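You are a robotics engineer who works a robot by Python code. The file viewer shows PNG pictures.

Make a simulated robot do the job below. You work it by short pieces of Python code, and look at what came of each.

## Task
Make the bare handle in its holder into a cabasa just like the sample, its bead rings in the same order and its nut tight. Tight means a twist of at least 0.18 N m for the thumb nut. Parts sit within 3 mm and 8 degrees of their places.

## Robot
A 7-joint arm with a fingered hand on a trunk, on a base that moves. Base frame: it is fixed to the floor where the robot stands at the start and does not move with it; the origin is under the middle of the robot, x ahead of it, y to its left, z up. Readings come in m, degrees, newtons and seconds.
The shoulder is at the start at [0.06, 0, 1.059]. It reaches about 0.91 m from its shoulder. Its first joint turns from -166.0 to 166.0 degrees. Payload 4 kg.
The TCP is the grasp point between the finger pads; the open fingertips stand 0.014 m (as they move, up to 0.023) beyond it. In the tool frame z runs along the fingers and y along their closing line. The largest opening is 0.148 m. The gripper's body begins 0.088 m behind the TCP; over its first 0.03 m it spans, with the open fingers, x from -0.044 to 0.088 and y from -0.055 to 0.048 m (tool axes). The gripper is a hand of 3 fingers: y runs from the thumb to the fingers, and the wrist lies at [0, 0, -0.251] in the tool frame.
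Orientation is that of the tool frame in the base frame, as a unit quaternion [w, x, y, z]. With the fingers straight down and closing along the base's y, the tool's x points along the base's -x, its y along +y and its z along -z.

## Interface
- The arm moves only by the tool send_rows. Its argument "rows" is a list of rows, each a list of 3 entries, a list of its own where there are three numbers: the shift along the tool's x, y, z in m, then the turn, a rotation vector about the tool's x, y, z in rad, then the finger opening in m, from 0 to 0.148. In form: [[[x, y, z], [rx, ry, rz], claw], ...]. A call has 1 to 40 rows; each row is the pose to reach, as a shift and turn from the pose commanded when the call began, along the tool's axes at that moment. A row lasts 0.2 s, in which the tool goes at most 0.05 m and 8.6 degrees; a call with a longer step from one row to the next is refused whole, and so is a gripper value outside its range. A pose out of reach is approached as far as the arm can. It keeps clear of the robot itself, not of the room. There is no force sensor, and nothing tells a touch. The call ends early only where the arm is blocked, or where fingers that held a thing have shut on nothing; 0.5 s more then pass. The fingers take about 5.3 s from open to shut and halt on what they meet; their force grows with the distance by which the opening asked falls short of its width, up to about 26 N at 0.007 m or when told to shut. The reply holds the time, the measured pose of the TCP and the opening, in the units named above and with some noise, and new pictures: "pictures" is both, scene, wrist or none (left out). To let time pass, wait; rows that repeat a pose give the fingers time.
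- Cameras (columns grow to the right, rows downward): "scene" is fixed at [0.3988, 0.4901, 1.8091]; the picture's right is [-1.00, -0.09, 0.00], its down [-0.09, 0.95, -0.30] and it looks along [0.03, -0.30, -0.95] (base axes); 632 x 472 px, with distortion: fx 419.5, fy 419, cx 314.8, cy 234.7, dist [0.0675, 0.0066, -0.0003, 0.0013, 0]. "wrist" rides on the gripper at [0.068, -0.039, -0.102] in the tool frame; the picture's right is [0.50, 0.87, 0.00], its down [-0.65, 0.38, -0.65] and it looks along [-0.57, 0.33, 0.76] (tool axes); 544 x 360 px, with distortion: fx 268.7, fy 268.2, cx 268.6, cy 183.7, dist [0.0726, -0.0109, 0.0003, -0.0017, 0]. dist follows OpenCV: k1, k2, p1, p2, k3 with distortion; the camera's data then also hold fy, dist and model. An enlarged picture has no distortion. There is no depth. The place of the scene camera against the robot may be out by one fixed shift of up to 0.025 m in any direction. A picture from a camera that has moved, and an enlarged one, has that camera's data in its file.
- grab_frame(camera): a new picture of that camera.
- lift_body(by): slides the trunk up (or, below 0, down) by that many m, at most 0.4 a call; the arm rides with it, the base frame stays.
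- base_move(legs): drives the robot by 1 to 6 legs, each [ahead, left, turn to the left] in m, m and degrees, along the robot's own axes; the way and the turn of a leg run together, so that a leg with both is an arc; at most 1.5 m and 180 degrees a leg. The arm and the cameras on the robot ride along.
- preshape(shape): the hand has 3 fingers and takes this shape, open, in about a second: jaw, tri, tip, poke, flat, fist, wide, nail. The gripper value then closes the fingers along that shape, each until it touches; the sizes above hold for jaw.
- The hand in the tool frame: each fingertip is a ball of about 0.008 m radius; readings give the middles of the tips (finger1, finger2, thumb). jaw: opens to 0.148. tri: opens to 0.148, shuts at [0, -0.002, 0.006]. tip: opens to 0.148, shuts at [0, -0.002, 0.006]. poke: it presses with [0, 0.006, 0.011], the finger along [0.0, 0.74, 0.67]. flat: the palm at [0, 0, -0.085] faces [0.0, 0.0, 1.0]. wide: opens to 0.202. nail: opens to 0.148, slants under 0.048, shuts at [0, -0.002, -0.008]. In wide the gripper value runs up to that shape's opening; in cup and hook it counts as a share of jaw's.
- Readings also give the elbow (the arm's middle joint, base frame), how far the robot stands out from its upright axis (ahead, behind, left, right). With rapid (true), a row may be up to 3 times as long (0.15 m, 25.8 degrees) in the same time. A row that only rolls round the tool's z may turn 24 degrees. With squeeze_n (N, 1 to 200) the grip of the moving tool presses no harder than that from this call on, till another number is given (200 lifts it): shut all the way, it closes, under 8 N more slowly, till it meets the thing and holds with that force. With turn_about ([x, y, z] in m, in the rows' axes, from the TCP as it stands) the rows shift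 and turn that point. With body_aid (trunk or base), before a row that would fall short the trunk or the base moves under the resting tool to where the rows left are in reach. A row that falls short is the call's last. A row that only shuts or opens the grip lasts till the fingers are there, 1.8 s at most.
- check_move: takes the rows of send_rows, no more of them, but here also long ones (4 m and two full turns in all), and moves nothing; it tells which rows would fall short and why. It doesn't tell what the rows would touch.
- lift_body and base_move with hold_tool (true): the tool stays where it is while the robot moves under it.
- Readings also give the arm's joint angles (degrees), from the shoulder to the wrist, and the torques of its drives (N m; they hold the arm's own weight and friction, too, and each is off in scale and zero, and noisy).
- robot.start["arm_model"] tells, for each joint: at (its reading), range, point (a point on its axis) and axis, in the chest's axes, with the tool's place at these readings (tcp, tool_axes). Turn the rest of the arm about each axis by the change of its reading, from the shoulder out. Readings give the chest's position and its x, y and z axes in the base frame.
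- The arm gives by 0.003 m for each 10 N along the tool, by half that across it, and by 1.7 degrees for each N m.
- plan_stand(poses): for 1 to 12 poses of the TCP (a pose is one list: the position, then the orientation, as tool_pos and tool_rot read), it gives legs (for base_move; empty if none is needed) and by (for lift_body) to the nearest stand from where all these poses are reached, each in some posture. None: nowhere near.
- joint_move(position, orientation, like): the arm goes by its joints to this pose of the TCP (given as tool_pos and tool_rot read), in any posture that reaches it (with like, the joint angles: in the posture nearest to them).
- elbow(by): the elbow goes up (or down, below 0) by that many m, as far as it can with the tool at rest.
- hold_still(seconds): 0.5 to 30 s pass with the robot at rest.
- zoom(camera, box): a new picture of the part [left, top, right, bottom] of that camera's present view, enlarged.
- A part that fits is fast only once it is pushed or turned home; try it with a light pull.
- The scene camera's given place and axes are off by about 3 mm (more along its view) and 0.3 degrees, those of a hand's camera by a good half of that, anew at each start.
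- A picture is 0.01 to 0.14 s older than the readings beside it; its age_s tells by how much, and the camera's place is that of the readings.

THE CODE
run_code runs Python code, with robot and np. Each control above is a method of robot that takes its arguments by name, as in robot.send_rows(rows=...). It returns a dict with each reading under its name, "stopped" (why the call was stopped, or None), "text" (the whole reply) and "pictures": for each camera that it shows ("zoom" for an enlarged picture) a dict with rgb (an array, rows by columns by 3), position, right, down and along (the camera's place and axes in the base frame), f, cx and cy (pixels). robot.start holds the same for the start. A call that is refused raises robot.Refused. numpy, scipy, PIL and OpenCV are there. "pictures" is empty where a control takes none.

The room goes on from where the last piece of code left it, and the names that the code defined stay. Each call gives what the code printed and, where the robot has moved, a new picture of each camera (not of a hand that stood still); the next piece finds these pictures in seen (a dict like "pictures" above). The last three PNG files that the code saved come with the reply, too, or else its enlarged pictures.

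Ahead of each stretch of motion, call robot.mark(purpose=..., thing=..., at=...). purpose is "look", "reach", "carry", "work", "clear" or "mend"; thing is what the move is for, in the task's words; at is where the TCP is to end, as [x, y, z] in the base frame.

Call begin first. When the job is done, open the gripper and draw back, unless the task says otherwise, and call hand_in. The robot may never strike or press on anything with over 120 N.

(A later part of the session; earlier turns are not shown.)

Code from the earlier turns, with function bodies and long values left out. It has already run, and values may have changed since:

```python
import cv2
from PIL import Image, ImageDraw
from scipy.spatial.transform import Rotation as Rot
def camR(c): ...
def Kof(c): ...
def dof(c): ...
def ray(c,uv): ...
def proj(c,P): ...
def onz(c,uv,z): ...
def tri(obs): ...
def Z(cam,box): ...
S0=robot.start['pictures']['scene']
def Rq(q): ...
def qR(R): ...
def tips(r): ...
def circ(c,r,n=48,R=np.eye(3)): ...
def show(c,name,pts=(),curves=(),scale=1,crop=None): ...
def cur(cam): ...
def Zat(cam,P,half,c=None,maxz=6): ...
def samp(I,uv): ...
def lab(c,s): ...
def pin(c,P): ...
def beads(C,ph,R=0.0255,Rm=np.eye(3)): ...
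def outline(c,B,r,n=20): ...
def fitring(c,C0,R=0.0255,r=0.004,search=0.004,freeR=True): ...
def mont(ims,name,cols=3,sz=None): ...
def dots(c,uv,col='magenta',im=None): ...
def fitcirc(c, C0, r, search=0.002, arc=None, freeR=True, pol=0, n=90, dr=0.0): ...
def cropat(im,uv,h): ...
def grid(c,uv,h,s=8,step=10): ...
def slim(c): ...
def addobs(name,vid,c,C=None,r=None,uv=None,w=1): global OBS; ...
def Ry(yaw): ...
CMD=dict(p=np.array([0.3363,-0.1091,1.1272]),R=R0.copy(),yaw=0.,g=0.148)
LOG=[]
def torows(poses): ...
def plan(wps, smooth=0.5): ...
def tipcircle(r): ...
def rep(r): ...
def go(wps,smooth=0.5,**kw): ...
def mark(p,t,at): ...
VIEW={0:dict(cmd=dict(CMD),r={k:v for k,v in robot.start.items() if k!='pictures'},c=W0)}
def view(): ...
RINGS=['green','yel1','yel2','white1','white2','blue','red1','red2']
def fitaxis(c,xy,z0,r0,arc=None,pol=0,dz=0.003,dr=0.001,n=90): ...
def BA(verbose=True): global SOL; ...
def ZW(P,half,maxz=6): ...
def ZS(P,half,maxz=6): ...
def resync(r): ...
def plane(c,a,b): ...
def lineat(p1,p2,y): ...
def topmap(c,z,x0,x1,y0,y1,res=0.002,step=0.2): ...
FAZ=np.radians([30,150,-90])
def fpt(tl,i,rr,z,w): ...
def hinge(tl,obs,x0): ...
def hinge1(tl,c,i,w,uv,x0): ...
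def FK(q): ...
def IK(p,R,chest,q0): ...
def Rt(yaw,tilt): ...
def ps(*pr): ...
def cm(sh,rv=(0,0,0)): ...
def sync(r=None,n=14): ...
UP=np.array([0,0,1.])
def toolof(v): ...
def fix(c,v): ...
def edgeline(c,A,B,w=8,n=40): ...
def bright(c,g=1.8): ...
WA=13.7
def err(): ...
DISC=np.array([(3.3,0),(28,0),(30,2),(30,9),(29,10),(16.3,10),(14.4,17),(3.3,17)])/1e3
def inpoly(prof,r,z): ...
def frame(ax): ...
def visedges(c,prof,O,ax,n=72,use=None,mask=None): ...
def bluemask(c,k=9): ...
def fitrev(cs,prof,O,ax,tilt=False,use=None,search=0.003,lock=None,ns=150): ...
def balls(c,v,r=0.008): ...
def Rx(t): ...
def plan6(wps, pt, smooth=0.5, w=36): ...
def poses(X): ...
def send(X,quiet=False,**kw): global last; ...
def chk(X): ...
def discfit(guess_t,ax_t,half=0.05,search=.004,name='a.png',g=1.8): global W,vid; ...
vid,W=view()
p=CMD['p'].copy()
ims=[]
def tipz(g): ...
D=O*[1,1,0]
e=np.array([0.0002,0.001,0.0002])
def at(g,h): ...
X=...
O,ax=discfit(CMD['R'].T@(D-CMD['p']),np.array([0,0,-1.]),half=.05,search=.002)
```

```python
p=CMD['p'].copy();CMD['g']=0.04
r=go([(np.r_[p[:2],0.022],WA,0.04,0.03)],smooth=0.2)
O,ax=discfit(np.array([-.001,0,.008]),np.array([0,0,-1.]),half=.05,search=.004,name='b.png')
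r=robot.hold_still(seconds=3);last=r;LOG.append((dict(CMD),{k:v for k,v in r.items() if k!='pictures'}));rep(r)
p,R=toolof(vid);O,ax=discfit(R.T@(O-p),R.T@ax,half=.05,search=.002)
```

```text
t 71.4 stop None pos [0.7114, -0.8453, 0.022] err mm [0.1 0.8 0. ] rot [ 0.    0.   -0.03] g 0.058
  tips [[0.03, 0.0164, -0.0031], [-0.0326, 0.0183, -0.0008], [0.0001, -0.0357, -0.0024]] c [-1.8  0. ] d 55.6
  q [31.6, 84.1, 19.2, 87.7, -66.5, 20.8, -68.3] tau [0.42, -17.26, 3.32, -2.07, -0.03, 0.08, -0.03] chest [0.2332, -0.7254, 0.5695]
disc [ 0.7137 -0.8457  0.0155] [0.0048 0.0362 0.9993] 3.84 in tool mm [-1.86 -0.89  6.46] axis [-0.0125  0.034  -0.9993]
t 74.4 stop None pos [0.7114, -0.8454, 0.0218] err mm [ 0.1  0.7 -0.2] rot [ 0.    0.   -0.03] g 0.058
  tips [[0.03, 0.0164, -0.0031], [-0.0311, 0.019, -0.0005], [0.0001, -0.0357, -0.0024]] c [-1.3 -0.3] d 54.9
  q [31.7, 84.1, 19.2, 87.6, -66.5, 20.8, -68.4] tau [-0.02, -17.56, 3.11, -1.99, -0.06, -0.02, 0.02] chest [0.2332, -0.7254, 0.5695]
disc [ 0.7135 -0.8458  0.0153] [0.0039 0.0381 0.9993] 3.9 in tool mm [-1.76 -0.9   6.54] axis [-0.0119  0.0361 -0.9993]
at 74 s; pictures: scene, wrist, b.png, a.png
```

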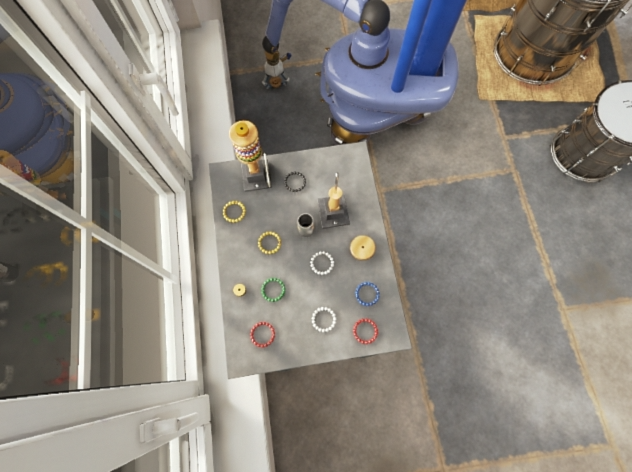

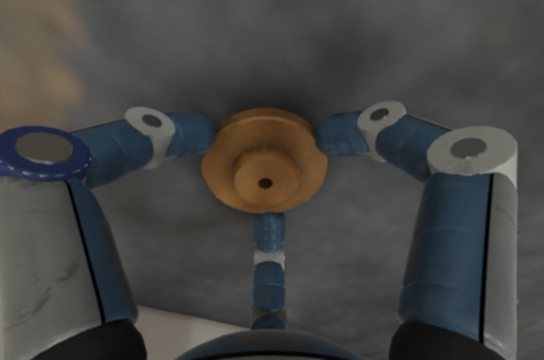

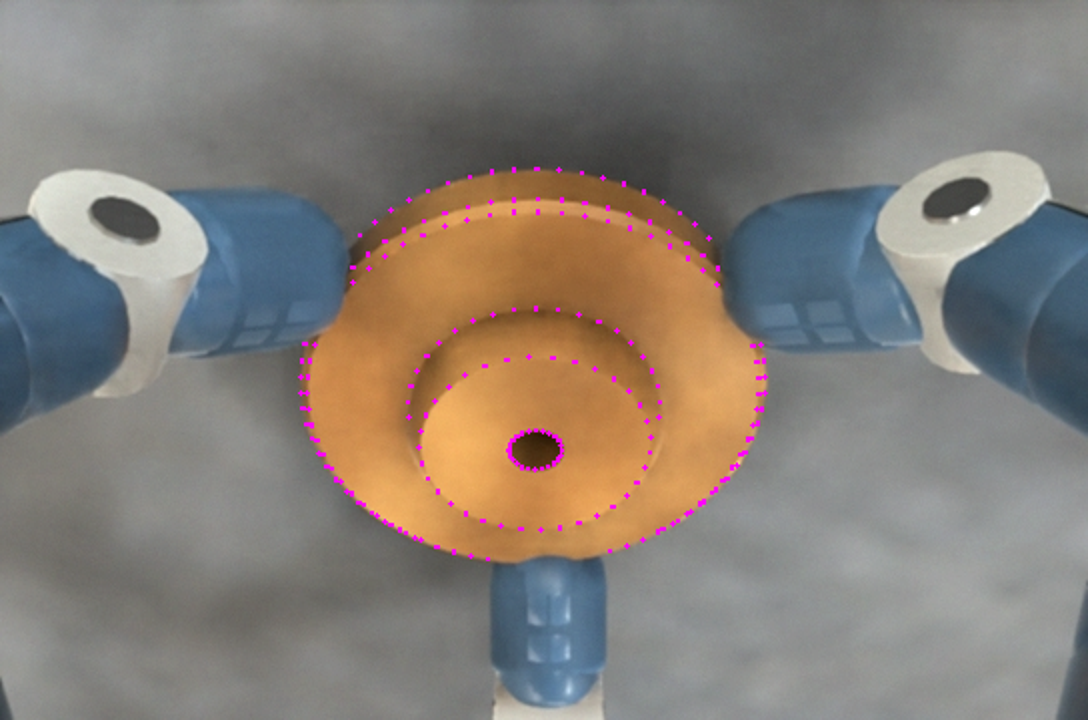

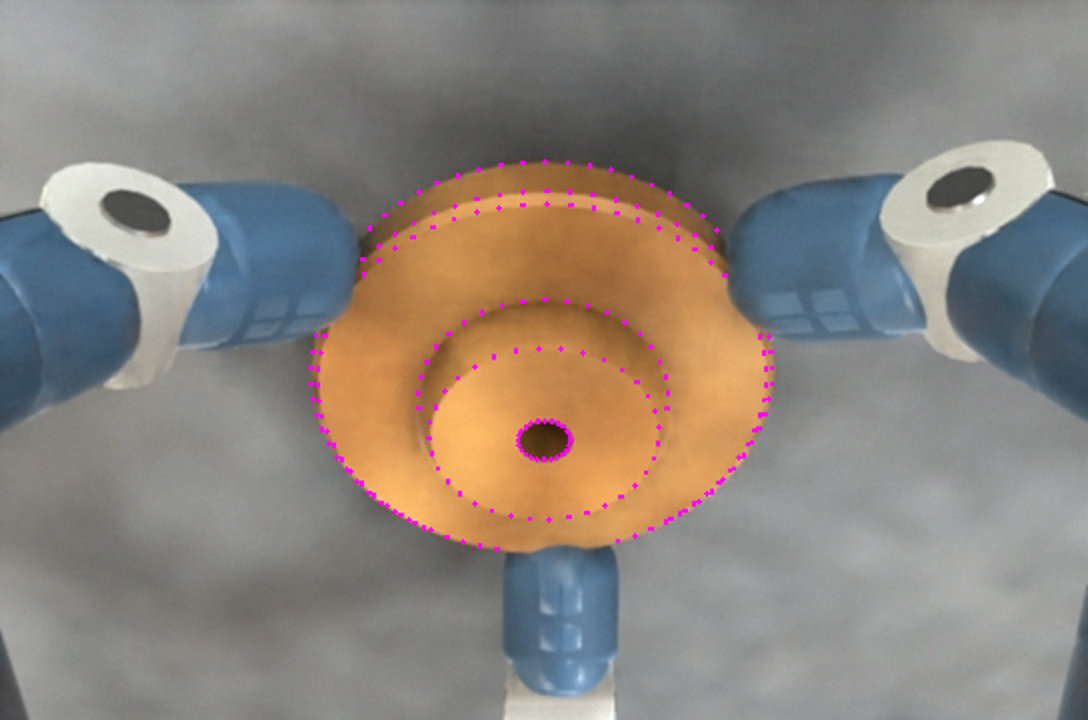

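```python
def track(name='a.png',g=1.8,half=.05):
    global O,ax,TO,TA
    O,ax=discfit(TO,TA,half=half,search=.0015,name=name,g=g);p,R=toolof(vid);TO,TA=R.T@(O-p),R.T@ax
    print('  disc face at the three tips, mm',np.round([1e3*(TO[2]-(TA[0]*np.cos(a)+TA[1]*np.sin(a))*0.03/TA[2]) for a in FAZ],2))
p,R=toolof(vid);TO,TA=R.T@(O-p),R.T@ax
print(np.round([1e3*(TO[2]-(TA[0]*np.cos(a)+TA[1]*np.sin(a))*0.03/TA[2]) for a in FAZ],2))
r=go([((0.68,-0.74,0.035),0,0.04,0.035)],squeeze_n=3)
track()
```

```text
[6.78 7.4  5.46]
t 78.3 stop None pos [0.6798, -0.7395, 0.0328] err mm [-0.2  0.5 -2.2] rot [ 0.11 -0.23  0.23] g 0.0584
  tips [[0.0302, 0.0168, -0.0016], [-0.0329, 0.0192, -0.0021], [0.0001, -0.0357, -0.0024]] c [-2.   0.4] d 56.3
  q [6.4, 77.9, 4.6, 99.9, -64.8, 4.9, -31.0] tau [0.26, -17.21, 1.28, -1.18, -0.07, 0.05, 0.0] chest [0.2334, -0.7247, 0.5704]
disc [ 0.6817 -0.7402  0.0265] [-0.0075  0.013   0.9999] 3.82 in tool mm [-1.53 -0.57  6.73] axis [ 0.0053  0.0137 -0.9999]
  disc face at the three tips, mm [7.08 6.8  6.32]
at 78 s; pictures: scene, wrist, a.png
```

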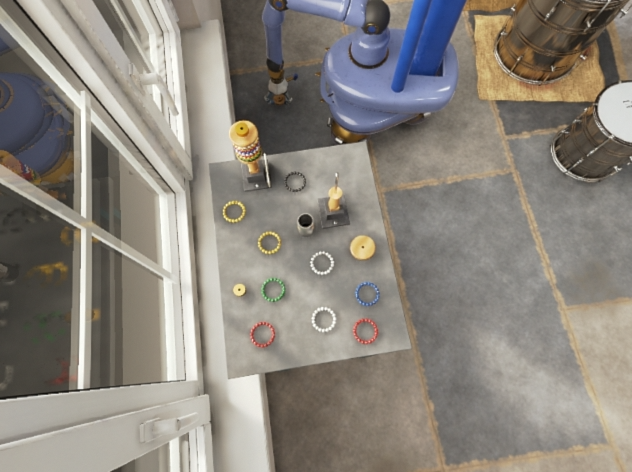

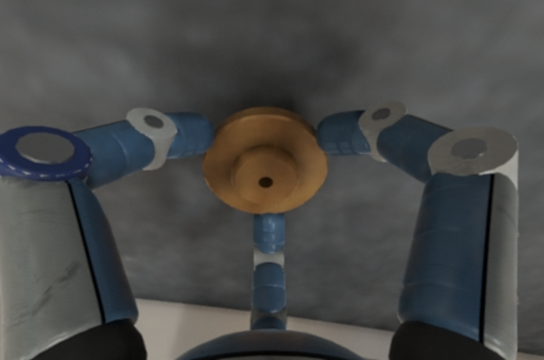

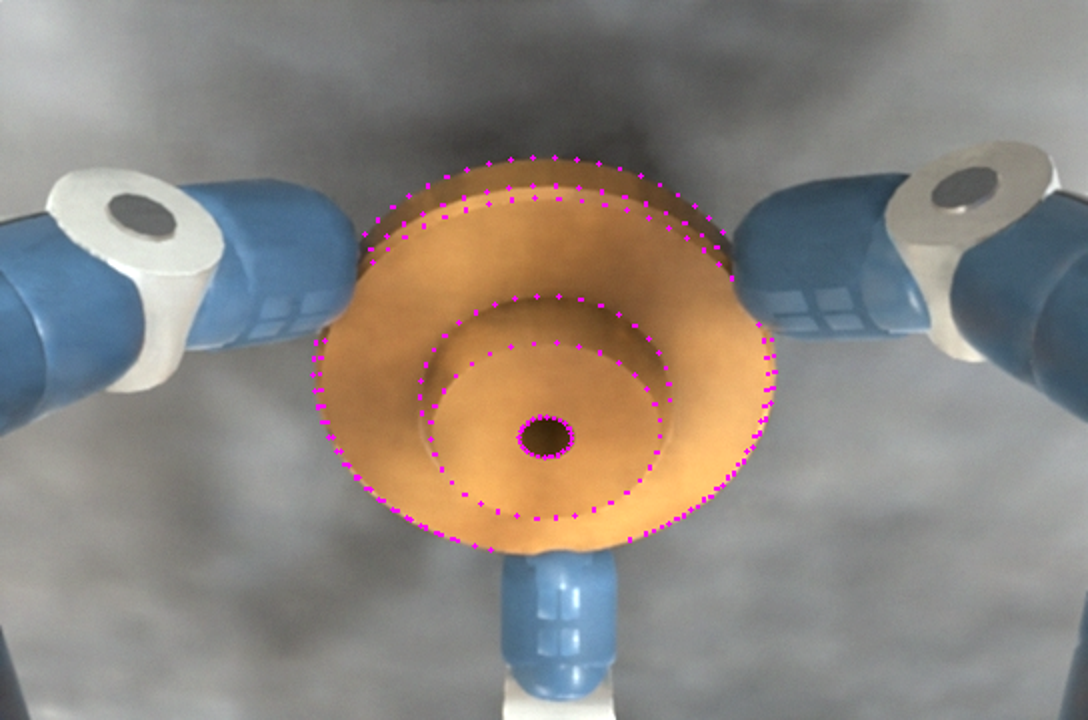

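```python
def hold(s):
    global last
    r=robot.hold_still(seconds=s);last=r;LOG.append((dict(CMD),{k:v for k,v in r.items() if k!='pictures'}));return r
box=[170,95,370,228];A=Z('wrist',box)
rep(hold(5));track();B=Z('wrist',box)
def shift(A,B,ctr,rad):
    a,b=[cv2.GaussianBlur(x['rgb'][...,0].astype(np.float32),(0,0),1.2) for x in (A,B)];m=np.zeros(a.shape,np.uint8);cv2.circle(m,(int(ctr[0]),int(ctr[1])),rad,1,-1)
    return cv2.findTransformECC(a,b,np.eye(2,3,dtype=np.float32),cv2.MOTION_TRANSLATION,(3,100,1e-6),m,1)[1][:,2]
BF=fix(B,vid);print('hole',shift(A,B,pin(BF,O+.017*ax),25)/B['f']*125,'near rim',shift(A,B,(262,45),30)/B['f']*115)
```

```text
t 83.3 stop None pos [0.6799, -0.7396, 0.0329] err mm [-0.1  0.4 -2.1] rot [ 0.11 -0.23  0.23] g 0.0584
  tips [[0.0302, 0.0168, -0.0016], [-0.0329, 0.0192, -0.0021], [0.0001, -0.0357, -0.0024]] c [-2.   0.4] d 56.3
  q [6.5, 77.9, 4.6, 99.9, -64.8, 4.9, -31.1] tau [-0.1, -16.62, 1.27, -1.41, -0.06, 0.01, 0.03] chest [0.2334, -0.7247, 0.5704]
disc [ 0.6818 -0.7402  0.0265] [-0.0088  0.0136  0.9999] 3.77 in tool mm [-1.61 -0.55  6.84] axis [ 0.0066  0.0144 -0.9999]
  disc face at the three tips, mm [7.22 6.88 6.4 ]
hole [-0.0012  0.001 ] near rim [ 0.3549 -0.0056]
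at 83 s; pictures: scene, wrist, a.png
```

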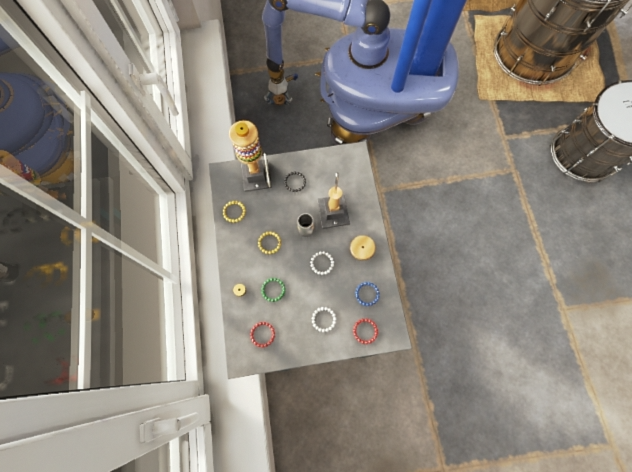

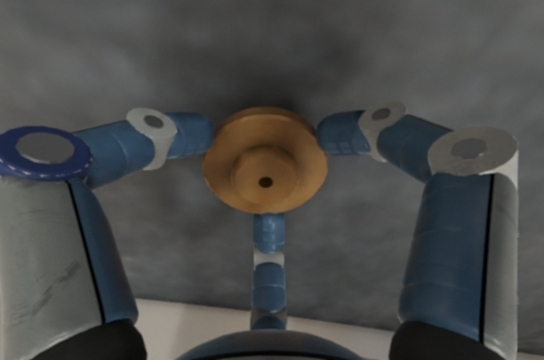

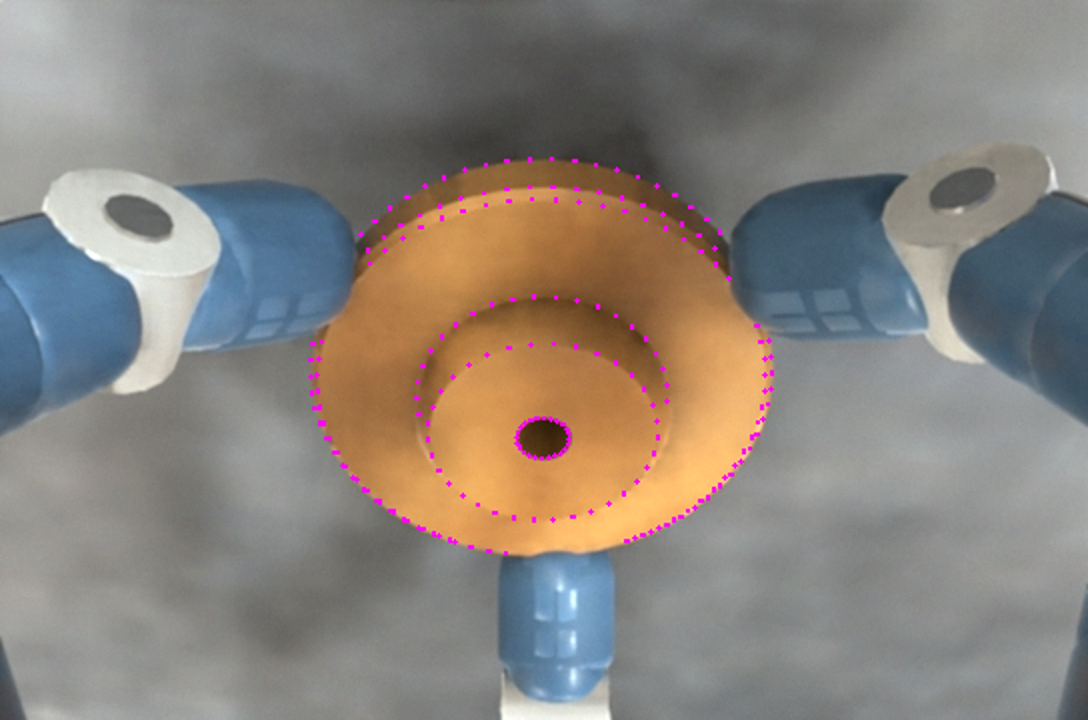

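```python
mark('mend','lower wooden disc (back to the handle)',[0.388,0.113,1.04])
X=plan([((0.612,-0.645,0.585),0,0.04,0.16)],0.8);print(chk(X));r=send(X)
track();C=Z('wrist',box);print('hole',shift(B,C,pin(fix(C,vid),O+.017*ax),25)/B['f']*125)
if abs(TO[2]-0.0068)<0.0005:
    r=robot.lift_body(by=0.4);print(r['stopped']);r=robot.lift_body(by=0.088);last=r;print(r['stopped'],r['trunk travel left (down, up)']);sync();rep(r)
    track(g=1);C=Z('wrist',box);print('hole',shift(B,C,pin(fix(C,vid),O+.017*ax),25)/B['f']*125)
```

```text
['every row is in reach']
t 88.0 stop None pos [0.6125, -0.6449, 0.5846] err mm [ 0.5  0.1 -0.4] rot [-0.11 -0.11  0.11] g 0.0581
  tips [[0.0295, 0.0167, -0.0032], [-0.0324, 0.019, -0.0008], [0.0001, -0.0357, -0.0024]] c [-2.1 -0. ] d 55.5
  q [54.0, -9.8, 61.6, 113.7, 9.0, 71.3, -85.8] tau [0.28, -0.85, -0.29, -6.31, -0.16, 0.02, 0.04] chest [0.2333, -0.7247, 0.5706]
disc [ 0.6144 -0.645   0.5778] [0.0152 0.0203 0.9997] 4.57 in tool mm [-1.89 -0.18  6.81] axis [-0.0146  0.0187 -0.9997]
  disc face at the three tips, mm [6.71 7.47 6.24]
hole [0.0165 0.66  ]
None
None [-0.494, 0.096]
sync [ 0.6122 -0.6453  1.0733] read [0.612, -0.6453, 1.0723] yaw -0.0 z axis [-0. -0. -1.] rms 0.27
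t 95.1 stop None pos [0.612, -0.6453, 1.0723] err mm [-0.2 -0.  -1. ] rot [-0.11 -0.    0.12] g 0.0579
  tips [[0.0293, 0.017, -0.0022], [-0.0313, 0.0197, -0.0026], [0.0001, -0.0357, -0.0024]] c [-1.8 -0.2] d 55.1
  q [53.8, -9.8, 61.4, 113.7, 9.0, 71.3, -85.8] tau [-0.36, -1.58, -0.83, -6.61, 0.0, 0.05, -0.03] chest [0.2334, -0.7254, 1.0585]
disc [ 0.6136 -0.6458  1.0653] [-0.0039  0.0141  0.9999] 3.88 in tool mm [-1.5  -0.26  7.11] axis [ 0.0046  0.0128 -0.9999]
  disc face at the three tips, mm [7.42 7.18 6.72]
hole [ 0.2284 -0.0618]
at 95 s; pictures: scene, wrist, a.png
```

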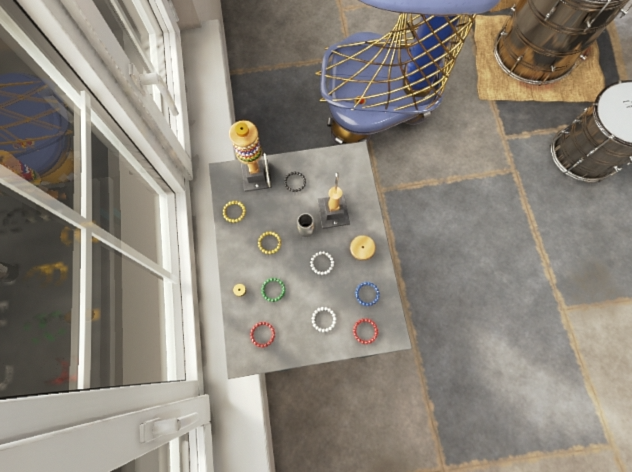

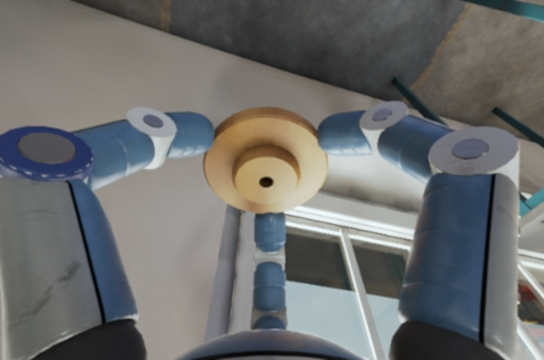

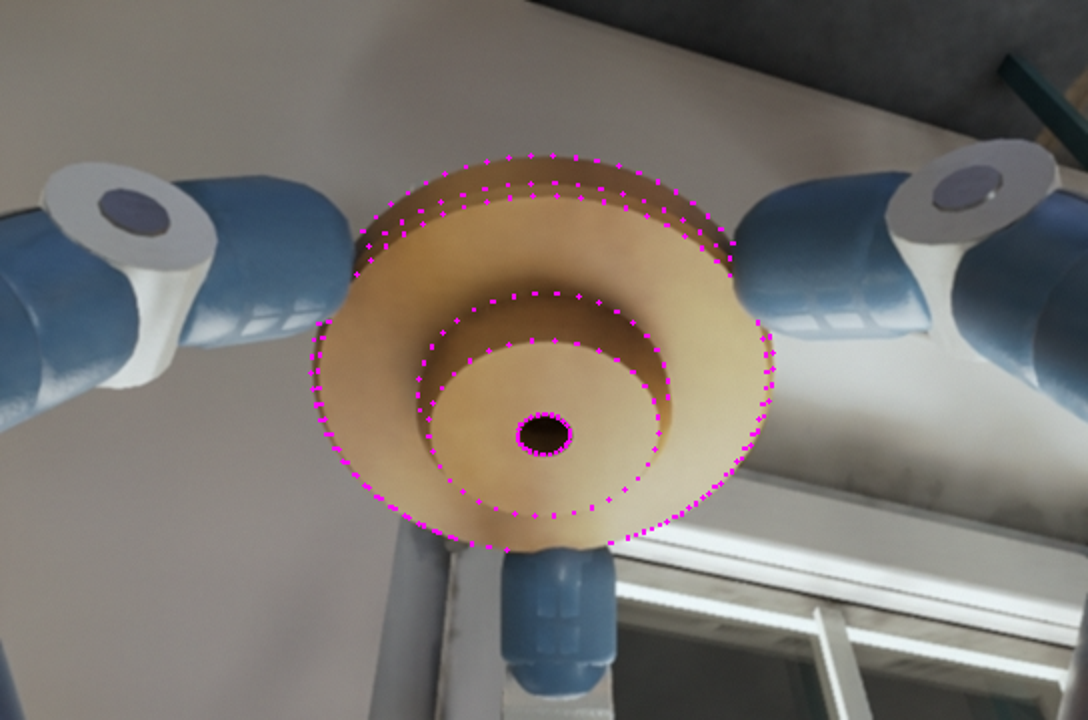

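```python
r=robot.base_move(legs=[[-0.258,0.305,0],[0.02,0.42,0]]);last=r;print(r['text']);sync()
track(g=1)
```

```text
time: 101.5
tool_pos: [0.3777, 0.0687, 1.073]
tool_rot: [-0.001, -0.003, 1.0, -0.001]
grip_width: 0.0584
shape: nail
fingertips: [[0.0293, 0.017, -0.0022], [-0.0313, 0.0189, -0.0007], [0.0001, -0.0357, -0.0024]]
joint angles: [53.8, -9.8, 61.4, 113.6, 9.0, 71.4, -85.9]
joint torques: [0.22, -0.94, -0.55, -6.57, -0.21, 0.0, 0.06]
elbow: [0.0638, 0.0394, 1.3927]
trunk travel left (down, up): [-0.494, 0.096]
robot x, y, heading: [0.0013, -0.0128, 0.1]
stands out: [0.451, 0.293, 0.336, 0.281]
chest position: [-0.0017, -0.0124, 1.0582]
chest axes: [[1.0, 0.0014, -0.0001], [-0.0014, 1.0, -0.0003], [0.0001, 0.0003, 1.0]]
sync [0.3766 0.0683 1.0732] read [0.3777, 0.0687, 1.073] yaw 0.29 z axis [-0.0017 -0.0008 -1.    ] rms 0.3
disc [0.3792 0.0679 1.0663] [0.0094 0.0211 0.9997] 4.13 in tool mm [-1.52 -0.43  6.92] axis [-0.0074  0.0189 -0.9998]
  disc face at the three tips, mm [7.01 7.39 6.35]
at 101 s; pictures: scene, wrist, a.png
```

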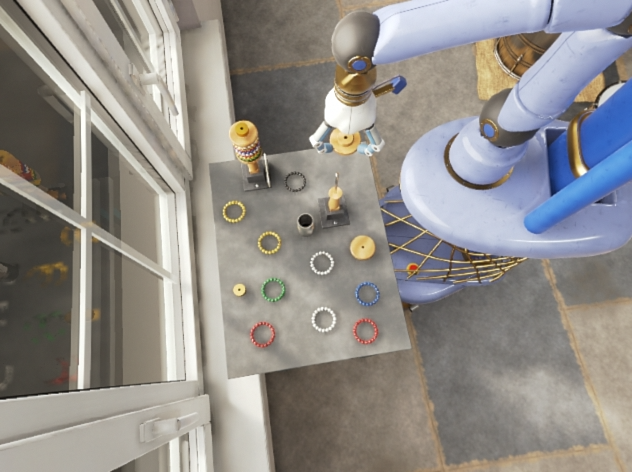

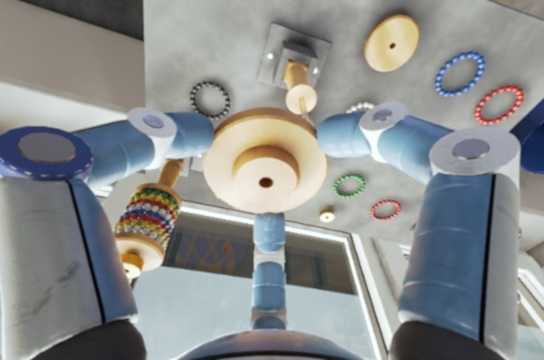

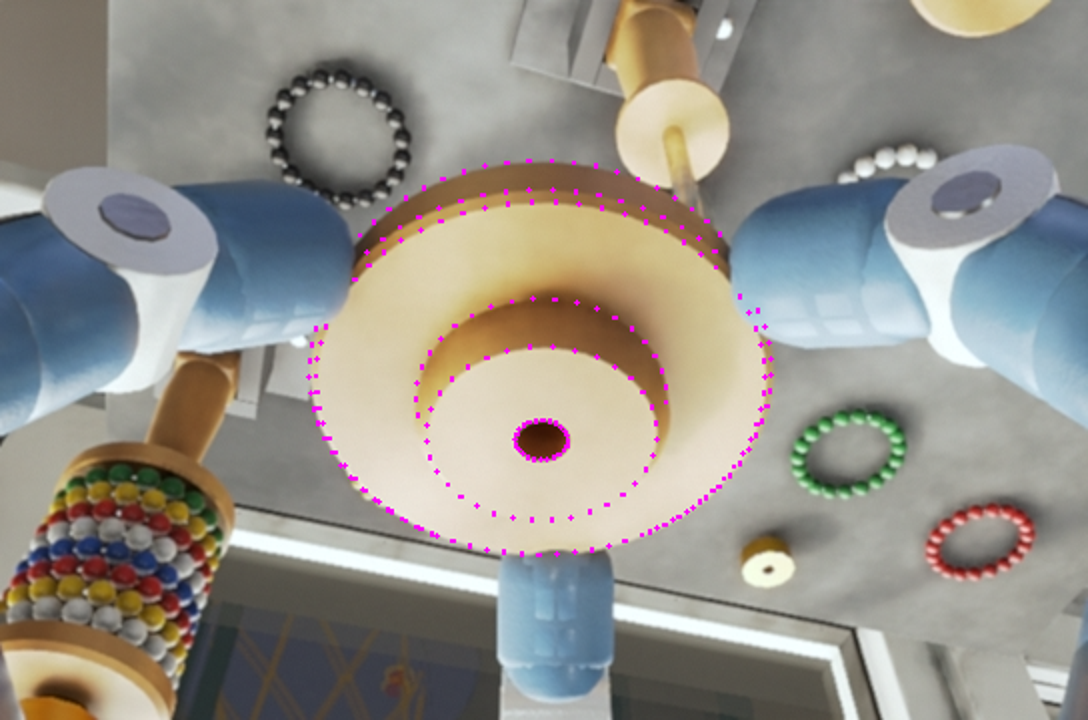

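```python
def observe(names,name='b.png'):
    VIEW[vid].setdefault('sc',1.2);VIEW[vid].setdefault('sr',.3);ims=[]
    for k in names:
        P=SOL['P'][k]
        if k in RINGS:
            c=ZW(P,0.04);C,ph,R,s=fitring(c,P,R=0.02495,search=0.003);addobs(k,vid,c,C,R);uv,nn,ok=outline(c,beads(C,ph,R),0.004);e=uv[ok]
        else:
            rr,pol=dict(nut=(.0031,-1),disc2=(.0033,-1),shoulder=(.015,1),tubetop=(.0165,-1))[k]
            c=ZW(P,0.03);C,R,s,e=fitcirc(c,P,rr,0.003,pol=pol);addobs(k,vid,c,C)
        print(k,np.round((C-P)*1e3,2),round(R,5),round(s,2));ims.append(dots(c,e))
    mont(ims,name,4,(408,270))
observe(['shoulder','disc2','blue','red1','green','red2','nut'])
BA(['S','H','ring','rodtip','shoulder','tubetop',('v',vid)]);SF=fix(S0,'S')
ROD=SOL['P']['rodtip'];p,R=toolof(vid);O=p+R@TO
mark('carry','lower wooden disc',[ROD[0],ROD[1],0.937])
r=go([(CMD['p']+(ROD+0.008*UP-O)+0.012*UP,0,None,0.07),(CMD['p']+(ROD+0.006*UP-O),0,None,0.03)])
track(g=1)
```

```text
shoulder [0.98 0.36 0.  ] 0.01507 5.62
disc2 [0.93 0.33 0.  ] 0.00338 7.63
blue [0.87 0.51 0.  ] 0.02497 4.15
red1 [0.86 0.69 0.  ] 0.02498 4.54
green [1.42 0.72 0.  ] 0.02499 4.33
red2 [1.37 1.2  0.  ] 0.02497 4.57
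nut [1.81 0.93 0.  ] 0.00306 7.93
S [  2.78   3.22 -17.15  -0.16  -0.1   -0.51] +- [2.33 2.86 2.34 0.15 0.11 0.13]
H [ 1.15 -1.07 -3.   -0.26  0.14 -0.05] +- [0.7  0.58 0.89 0.07 0.06 0.11]
ring [803.86  24.97] +- [0.6  0.05]
('v', 29) [ 0.82  0.22 -0.32 -0.1   0.05  0.03] +- [0.25 0.25 0.26 0.05 0.05 0.05]
rodtip [ 388.17  113.61 1018.85] +- [0.69 0.64 0.82]
shoulder [388.15 113.63 920.5 ] +- [0.67 0.63 0.8 ]
tubetop [452.32 166.45 866.64] +- [0.75 0.73 0.82]
cost 31.9 n 159 worst [('disc1', 0, array([ 0.03, -0.17])), ('nut', 29, array([ 0.05, -0.16])), ('shoulder', 0, array([-0.06,  0.15]))]
t 103.4 stop None pos [0.3879, 0.1131, 1.0314] err mm [ 2.1 -0.7 -0.7] rot [-0.11  0.11  0.34] g 0.0584
  tips [[0.0293, 0.017, -0.0022], [-0.0313, 0.0189, -0.0007], [0.0001, -0.0357, -0.0024]] c [-1.6 -0.3] d 54.8
  q [48.7, 5.0, 73.0, 114.8, -5.3, 64.0, -63.7] tau [0.37, -4.04, 1.12, -5.9, 0.0, -0.07, -0.03] chest [-0.0001, -0.0134, 1.0586]
disc [0.3889 0.1127 1.0249] [0.0117 0.0207 0.9997] 4.06 in tool mm [-1.23 -0.58  6.51] axis [-0.0088  0.0186 -0.9998]
  disc face at the three tips, mm [6.56 7.02 5.95]
at 103 s; pictures: scene, wrist, b.png, a.png
```

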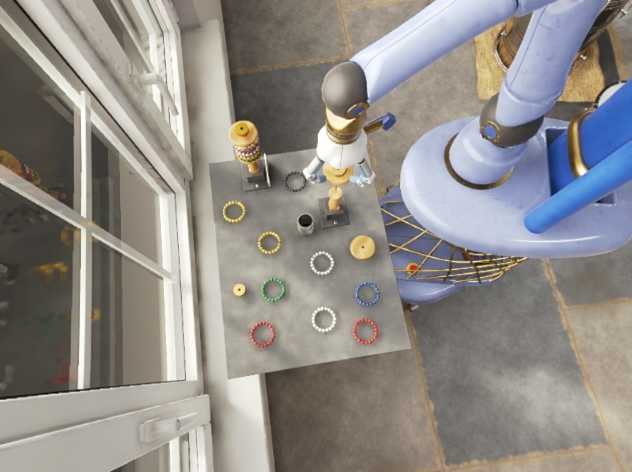

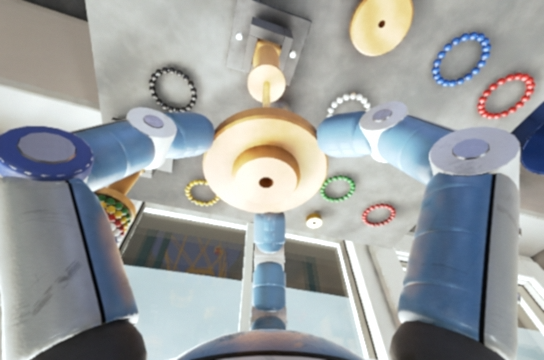

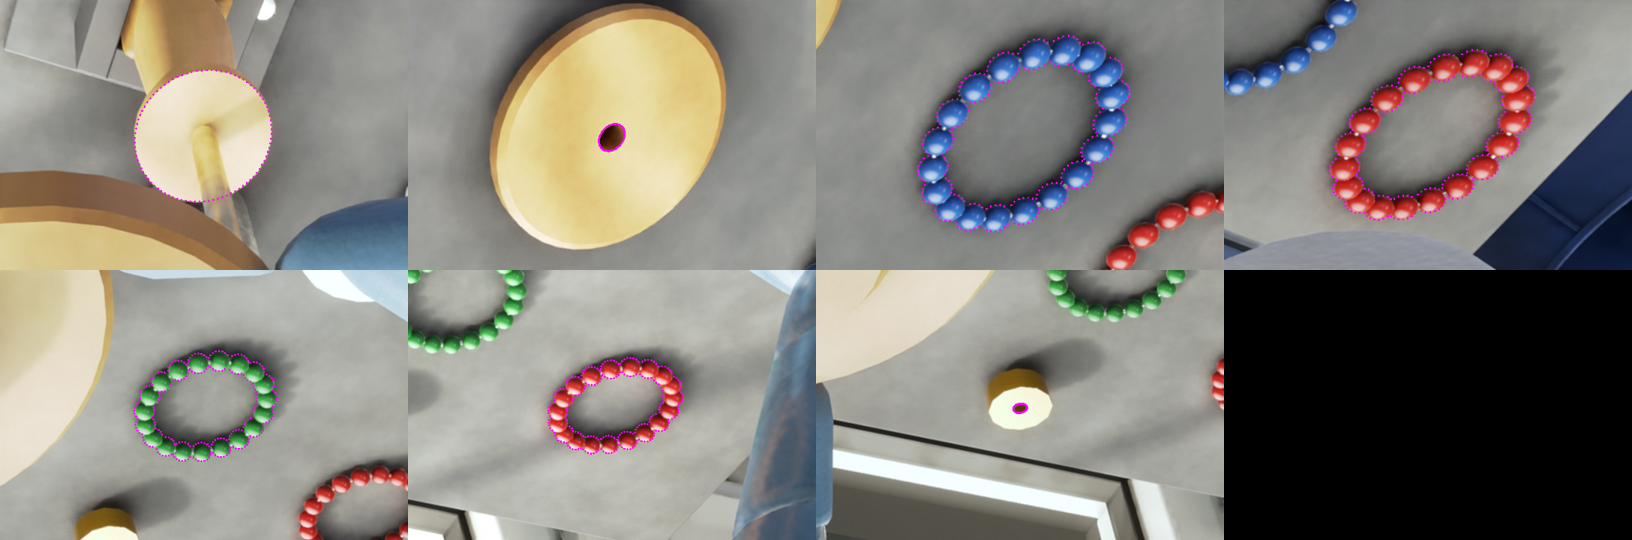

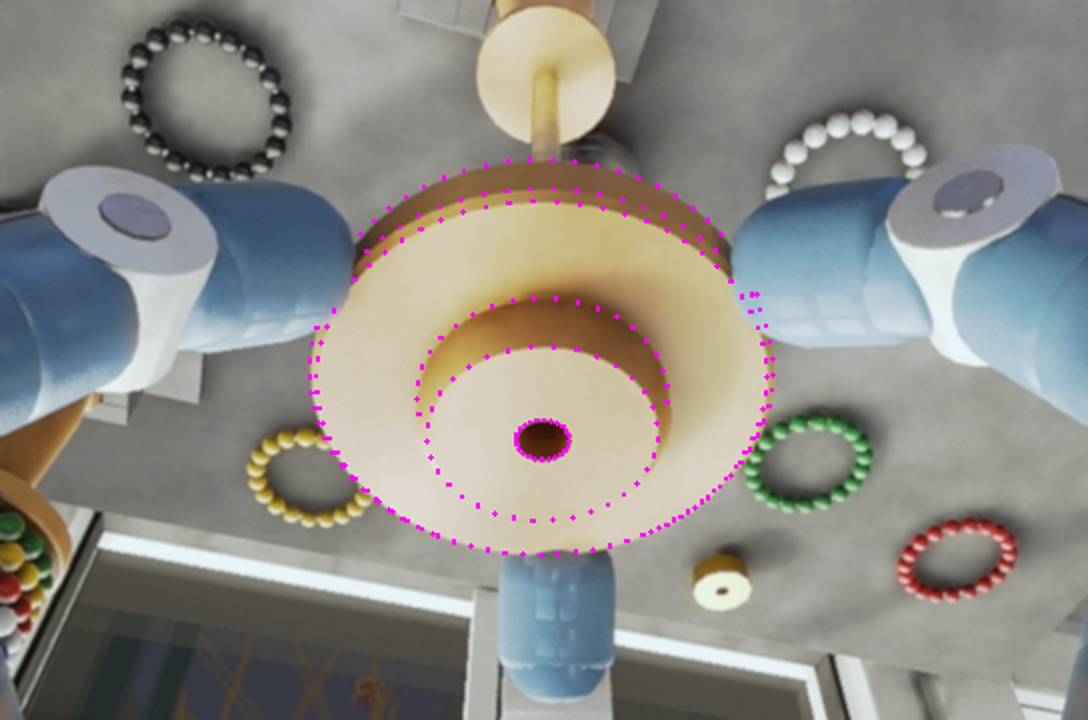

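```python
observe(['shoulder','blue','red1','green','red2','nut'])
BA(['H','rodtip','shoulder',('v',vid)]);SF=fix(S0,'S');ROD=SOL['P']['rodtip']
p,R=toolof(vid);cw=ZW(p+R@TO,0.045);cs=ZS(p+R@TO,0.04)
O1,a1,s,i1=fitrev([cw],DISC,p+R@TO,R@TA,tilt=True,search=.001);print('wrist',(O1-ROD)*1e3,a1,s)
O2,a2,s,i2=fitrev([cw,cs],DISC,O1,a1,tilt=True,search=.001);print('both',(O2-ROD)*1e3,a2,s)
O3,a3,s,i3=fitrev([cs],DISC,O1,a1,search=.001,lock=np.array([1,1,0]));print('scene',(O3-ROD)*1e3,s)
mont([i1[0].resize((816,540)),cropat(i3[0],pin(cs,O3),135).resize((540,540))],'a.png',2,(816,700))
```

```text
shoulder [ 1.16 -0.27  0.  ] 0.01501 5.6
blue [ 1.49 -0.24  0.  ] 0.02496 4.29
red1 [ 1.51 -0.37  0.  ] 0.02495 4.65
green [ 1.26 -0.34  0.  ] 0.02495 4.27
red2 [ 1.41 -0.24  0.  ] 0.02495 4.48
nut [ 1.42 -0.32  0.  ] 0.00313 7.67
H [ 1.25 -0.99 -3.11 -0.27  0.16  0.06] +- [0.69 0.57 0.87 0.06 0.06 0.11]
('v', 30) [ 1.15 -0.49 -0.68 -0.1   0.19  0.33] +- [0.3  0.24 0.24 0.04 0.05 0.04]
rodtip [ 388.48  113.52 1018.86] +- [0.68 0.62 0.81]
shoulder [388.47 113.51 920.52] +- [0.66 0.6  0.8 ]
cost 39.6 n 187 worst [('disc1', 0, array([ 0.06, -0.2 ])), ('nut', 29, array([ 0.07, -0.18])), ('shoulder', 0, array([-0.07,  0.14]))]
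wrist [-0.328  -0.7662  6.0931] [0.0129 0.0202 0.9997] 4.18
both [-0.3612 -0.7406  6.0473] [0.0116 0.0245 0.9996] 6.89
scene [-0.5241 -0.4882  6.0931] 2.81
at 103 s; pictures: b.png, a.png
```

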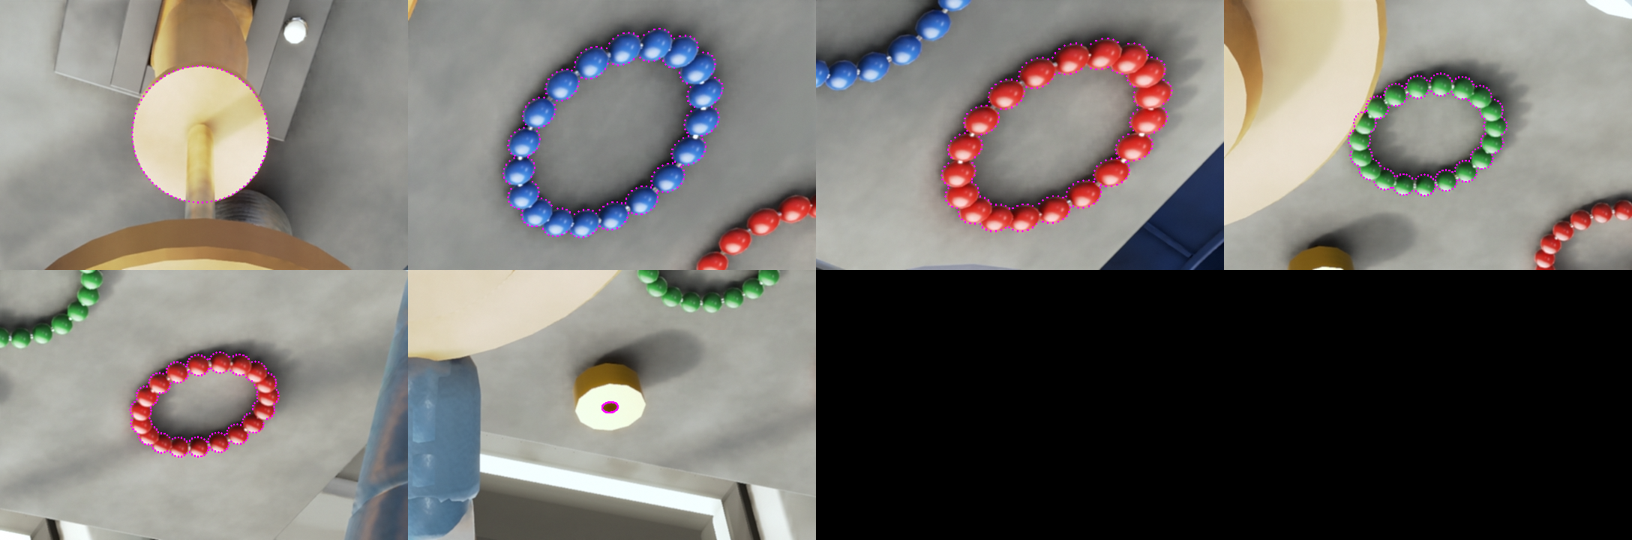

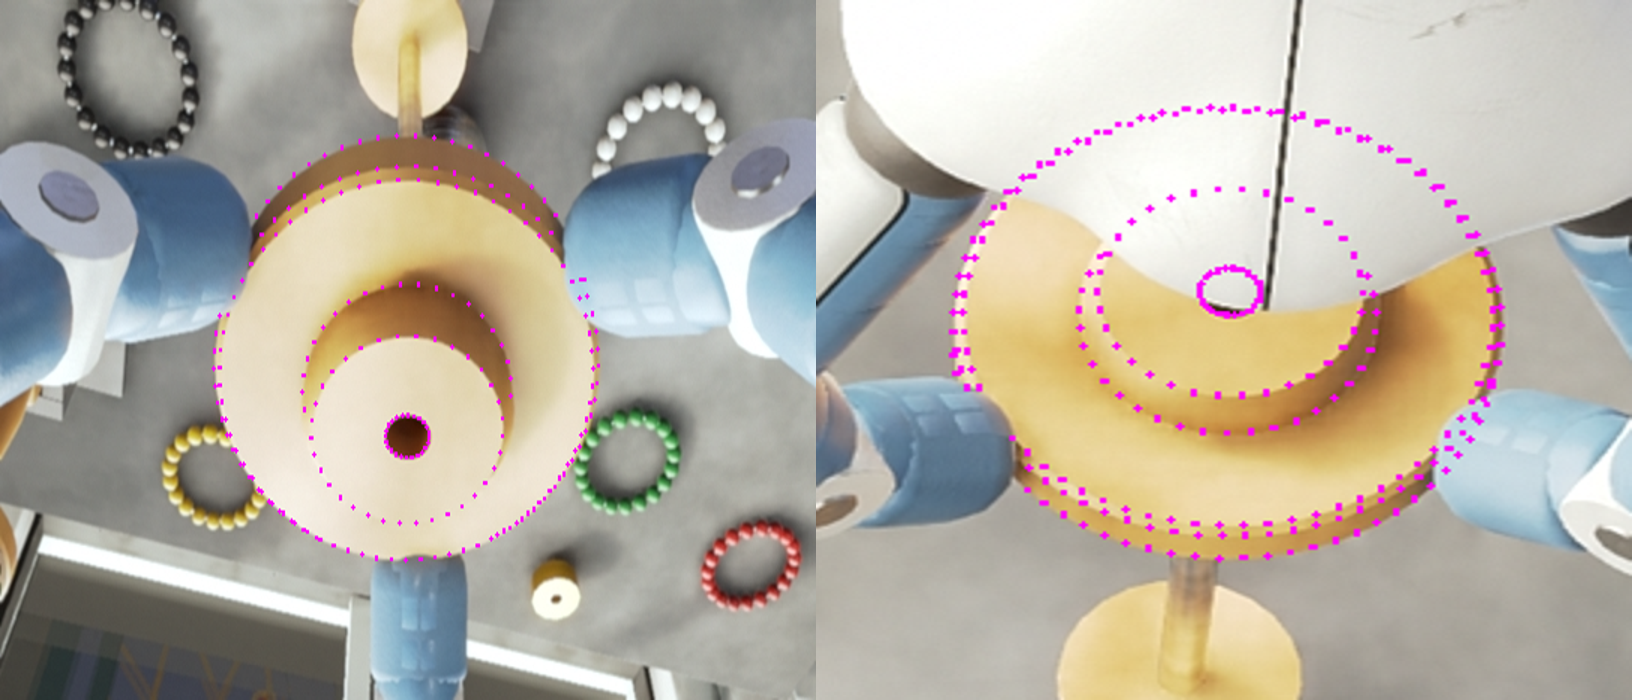

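```python
def Rfull(yaw,tx=0,ty=0): return Ry(yaw)@Rot.from_rotvec(np.radians([tx,ty,0])).as_matrix()
CMD['ty']=0.
def poses(X): return [(x[:3],Rfull(x[3],*x[5:]),min(0.148,max(0,x[4]))) for x in X]
def send(X,quiet=False,**kw):
    global last
    X=np.array([np.r_[x,0,0][:7] for x in X])
    for i in range(0,len(X),40):
        Y=X[i:i+40];ps=poses(Y)
        r=robot.send_rows(rows=torows(ps),**kw);last=r
        x=Y[-1];CMD.update(p=x[:3].copy(),R=ps[-1][1],yaw=x[3],g=x[4],tilt=x[5],ty=x[6])
        LOG.append((dict(CMD),{k:v for k,v in r.items() if k!='pictures'}))
        if r['stopped']:
            print(r['text']);sync(r);raise RuntimeError('stopped: '+str(r['stopped']))
    if not quiet: rep(r)
    return r
def plan(wps,smooth=0.5):
    # wps: (pos, yaw or (yaw,tx,ty) or None, opening or None, speed)
    X=[np.r_[CMD['p'],CMD['yaw'],CMD['g'],CMD['tilt'],CMD['ty']]];T=[0]
    for p,yaw,g,v in wps:
        a=X[-1][[3,5,6]] if yaw is None else np.r_[yaw,0,0][:3]
        x=np.r_[p,a[0],X[-1][4] if g is None else g,a[1:]]
        d=x-X[-1];T.append(T[-1]+max(np.linalg.norm(d[:3])/v,np.linalg.norm(d[[3,5,6]])/40,abs(d[4])/0.027,1e-3));X.append(x)
    X=np.array(X);n=int(np.ceil((T[-1]+smooth)/0.2-1e-6))
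    out=np.array([[np.interp(np.linspace(t-smooth,t,41),T,X[:,k]).mean() for k in range(7)] for t in np.linspace(0,T[-1]+smooth,n+1)[1:]]);out[-1]=X[-1];return out
a=(0,-1.2,-0.65);print(Rfull(*a)@CMD['R'].T@a1)
p=CMD['p']+[0.0004,0.00065,0]-(Rfull(*a)-CMD['R'])@TO
r=go([(p-0.003*UP,a,None,0.008),(p-0.011*UP,a,None,0.012)],smooth=0.3)
track(g=1)
```

```text
[ 0.0016 -0.0007  1.    ]
t 105.1 stop None pos [0.3853, 0.1135, 1.02] err mm [-0.9 -0.9 -1.1] rot [ 0.18  0.08 -0.11] g 0.0584
  tips [[0.0293, 0.017, -0.0022], [-0.0313, 0.0189, -0.0007], [0.0001, -0.0357, -0.0024]] c [-1.6 -0.3] d 54.8
  q [49.4, 5.0, 72.7, 117.0, -4.2, 60.6, -64.6] tau [-0.08, -3.34, 1.06, -6.15, -0.1, -0.03, 0.03] chest [-0.0, -0.0135, 1.0586]
disc [0.387  0.1132 1.0138] [ 0.0011 -0.0053  1.    ] 3.98 in tool mm [-1.13 -0.65  6.4 ] axis [-0.0099  0.0193 -0.9998]
  disc face at the three tips, mm [6.44 6.95 5.82]
at 105 s; pictures: scene, wrist, a.png
```

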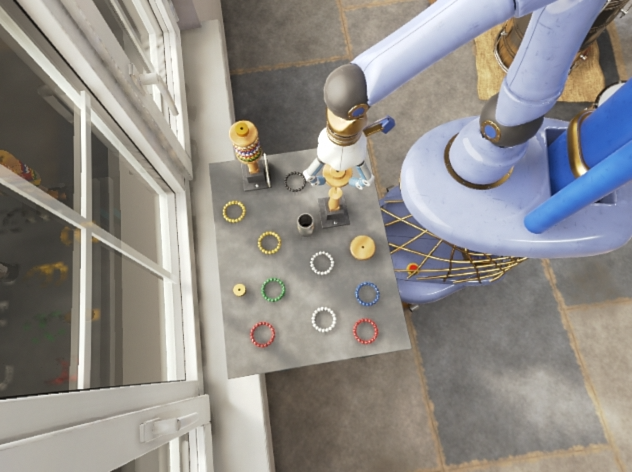

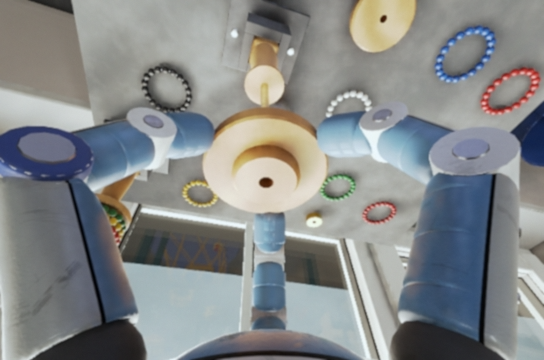

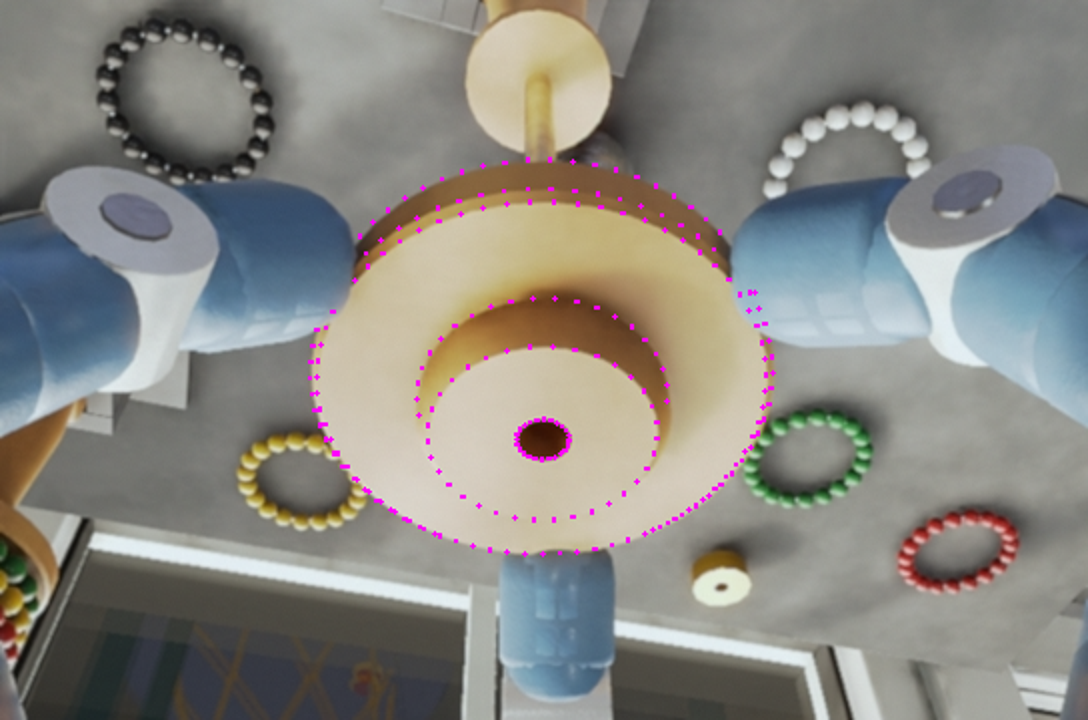

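```python
p=CMD['p'].copy()
r=go([(np.r_[p[0]+.0004,p[1],0.9385],None,None,0.05)],smooth=0.4)
track(g=1,name='b.png')
mark('clear','lower wooden disc',[p[0],p[1],1.05])
r=send([np.r_[CMD['p'],0,0.072,a[1:]]])
O,ax=discfit(np.array([-.001,0,.017]),TA,search=.003,g=1)
```

```text
t 107.6 stop None pos [0.3871, 0.1155, 0.9387] err mm [0.5 1.1 0.2] rot [ 0.18  0.08 -0.11] g 0.0584
  tips [[0.0293, 0.017, -0.0022], [-0.0313, 0.0189, -0.0007], [0.0001, -0.0357, -0.0024]] c [-1.6 -0.3] d 54.8
  q [36.5, 18.0, 64.3, 124.6, -20.6, 48.1, -49.4] tau [0.45, -7.29, 2.89, -4.94, 0.01, -0.12, 0.03] chest [-0.0002, -0.0134, 1.059]
disc [0.3881 0.1146 0.9323] [ 0.0008 -0.0074  1.    ] 3.82 in tool mm [-1.13 -0.63  6.42] axis [-0.0101  0.0164 -0.9998]
  disc face at the three tips, mm [6.4  6.93 5.92]
t 108.9 stop None pos [0.3871, 0.1155, 0.939] err mm [0.5 1.1 0.5] rot [ 0.18  0.08 -0.11] g 0.0715
  tips [[0.0377, 0.0203, 0.0059], [-0.0382, 0.0216, 0.0061], [0.0002, -0.0437, 0.0058]] c [-0.6 -0.2] d 70.9
  q [36.5, 17.9, 64.4, 124.6, -20.5, 48.1, -49.4] tau [0.08, -6.86, 2.46, -5.24, -0.08, -0.02, 0.02] chest [-0.0002, -0.0134, 1.059]
disc [0.3883 0.1132 0.9212] [-0.003  -0.0015  1.    ] 4.02 in tool mm [-1.22 -2.3  17.82] axis [-0.0065  0.0222 -0.9997]
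at 109 s; pictures: scene, wrist, b.png, a.png
```

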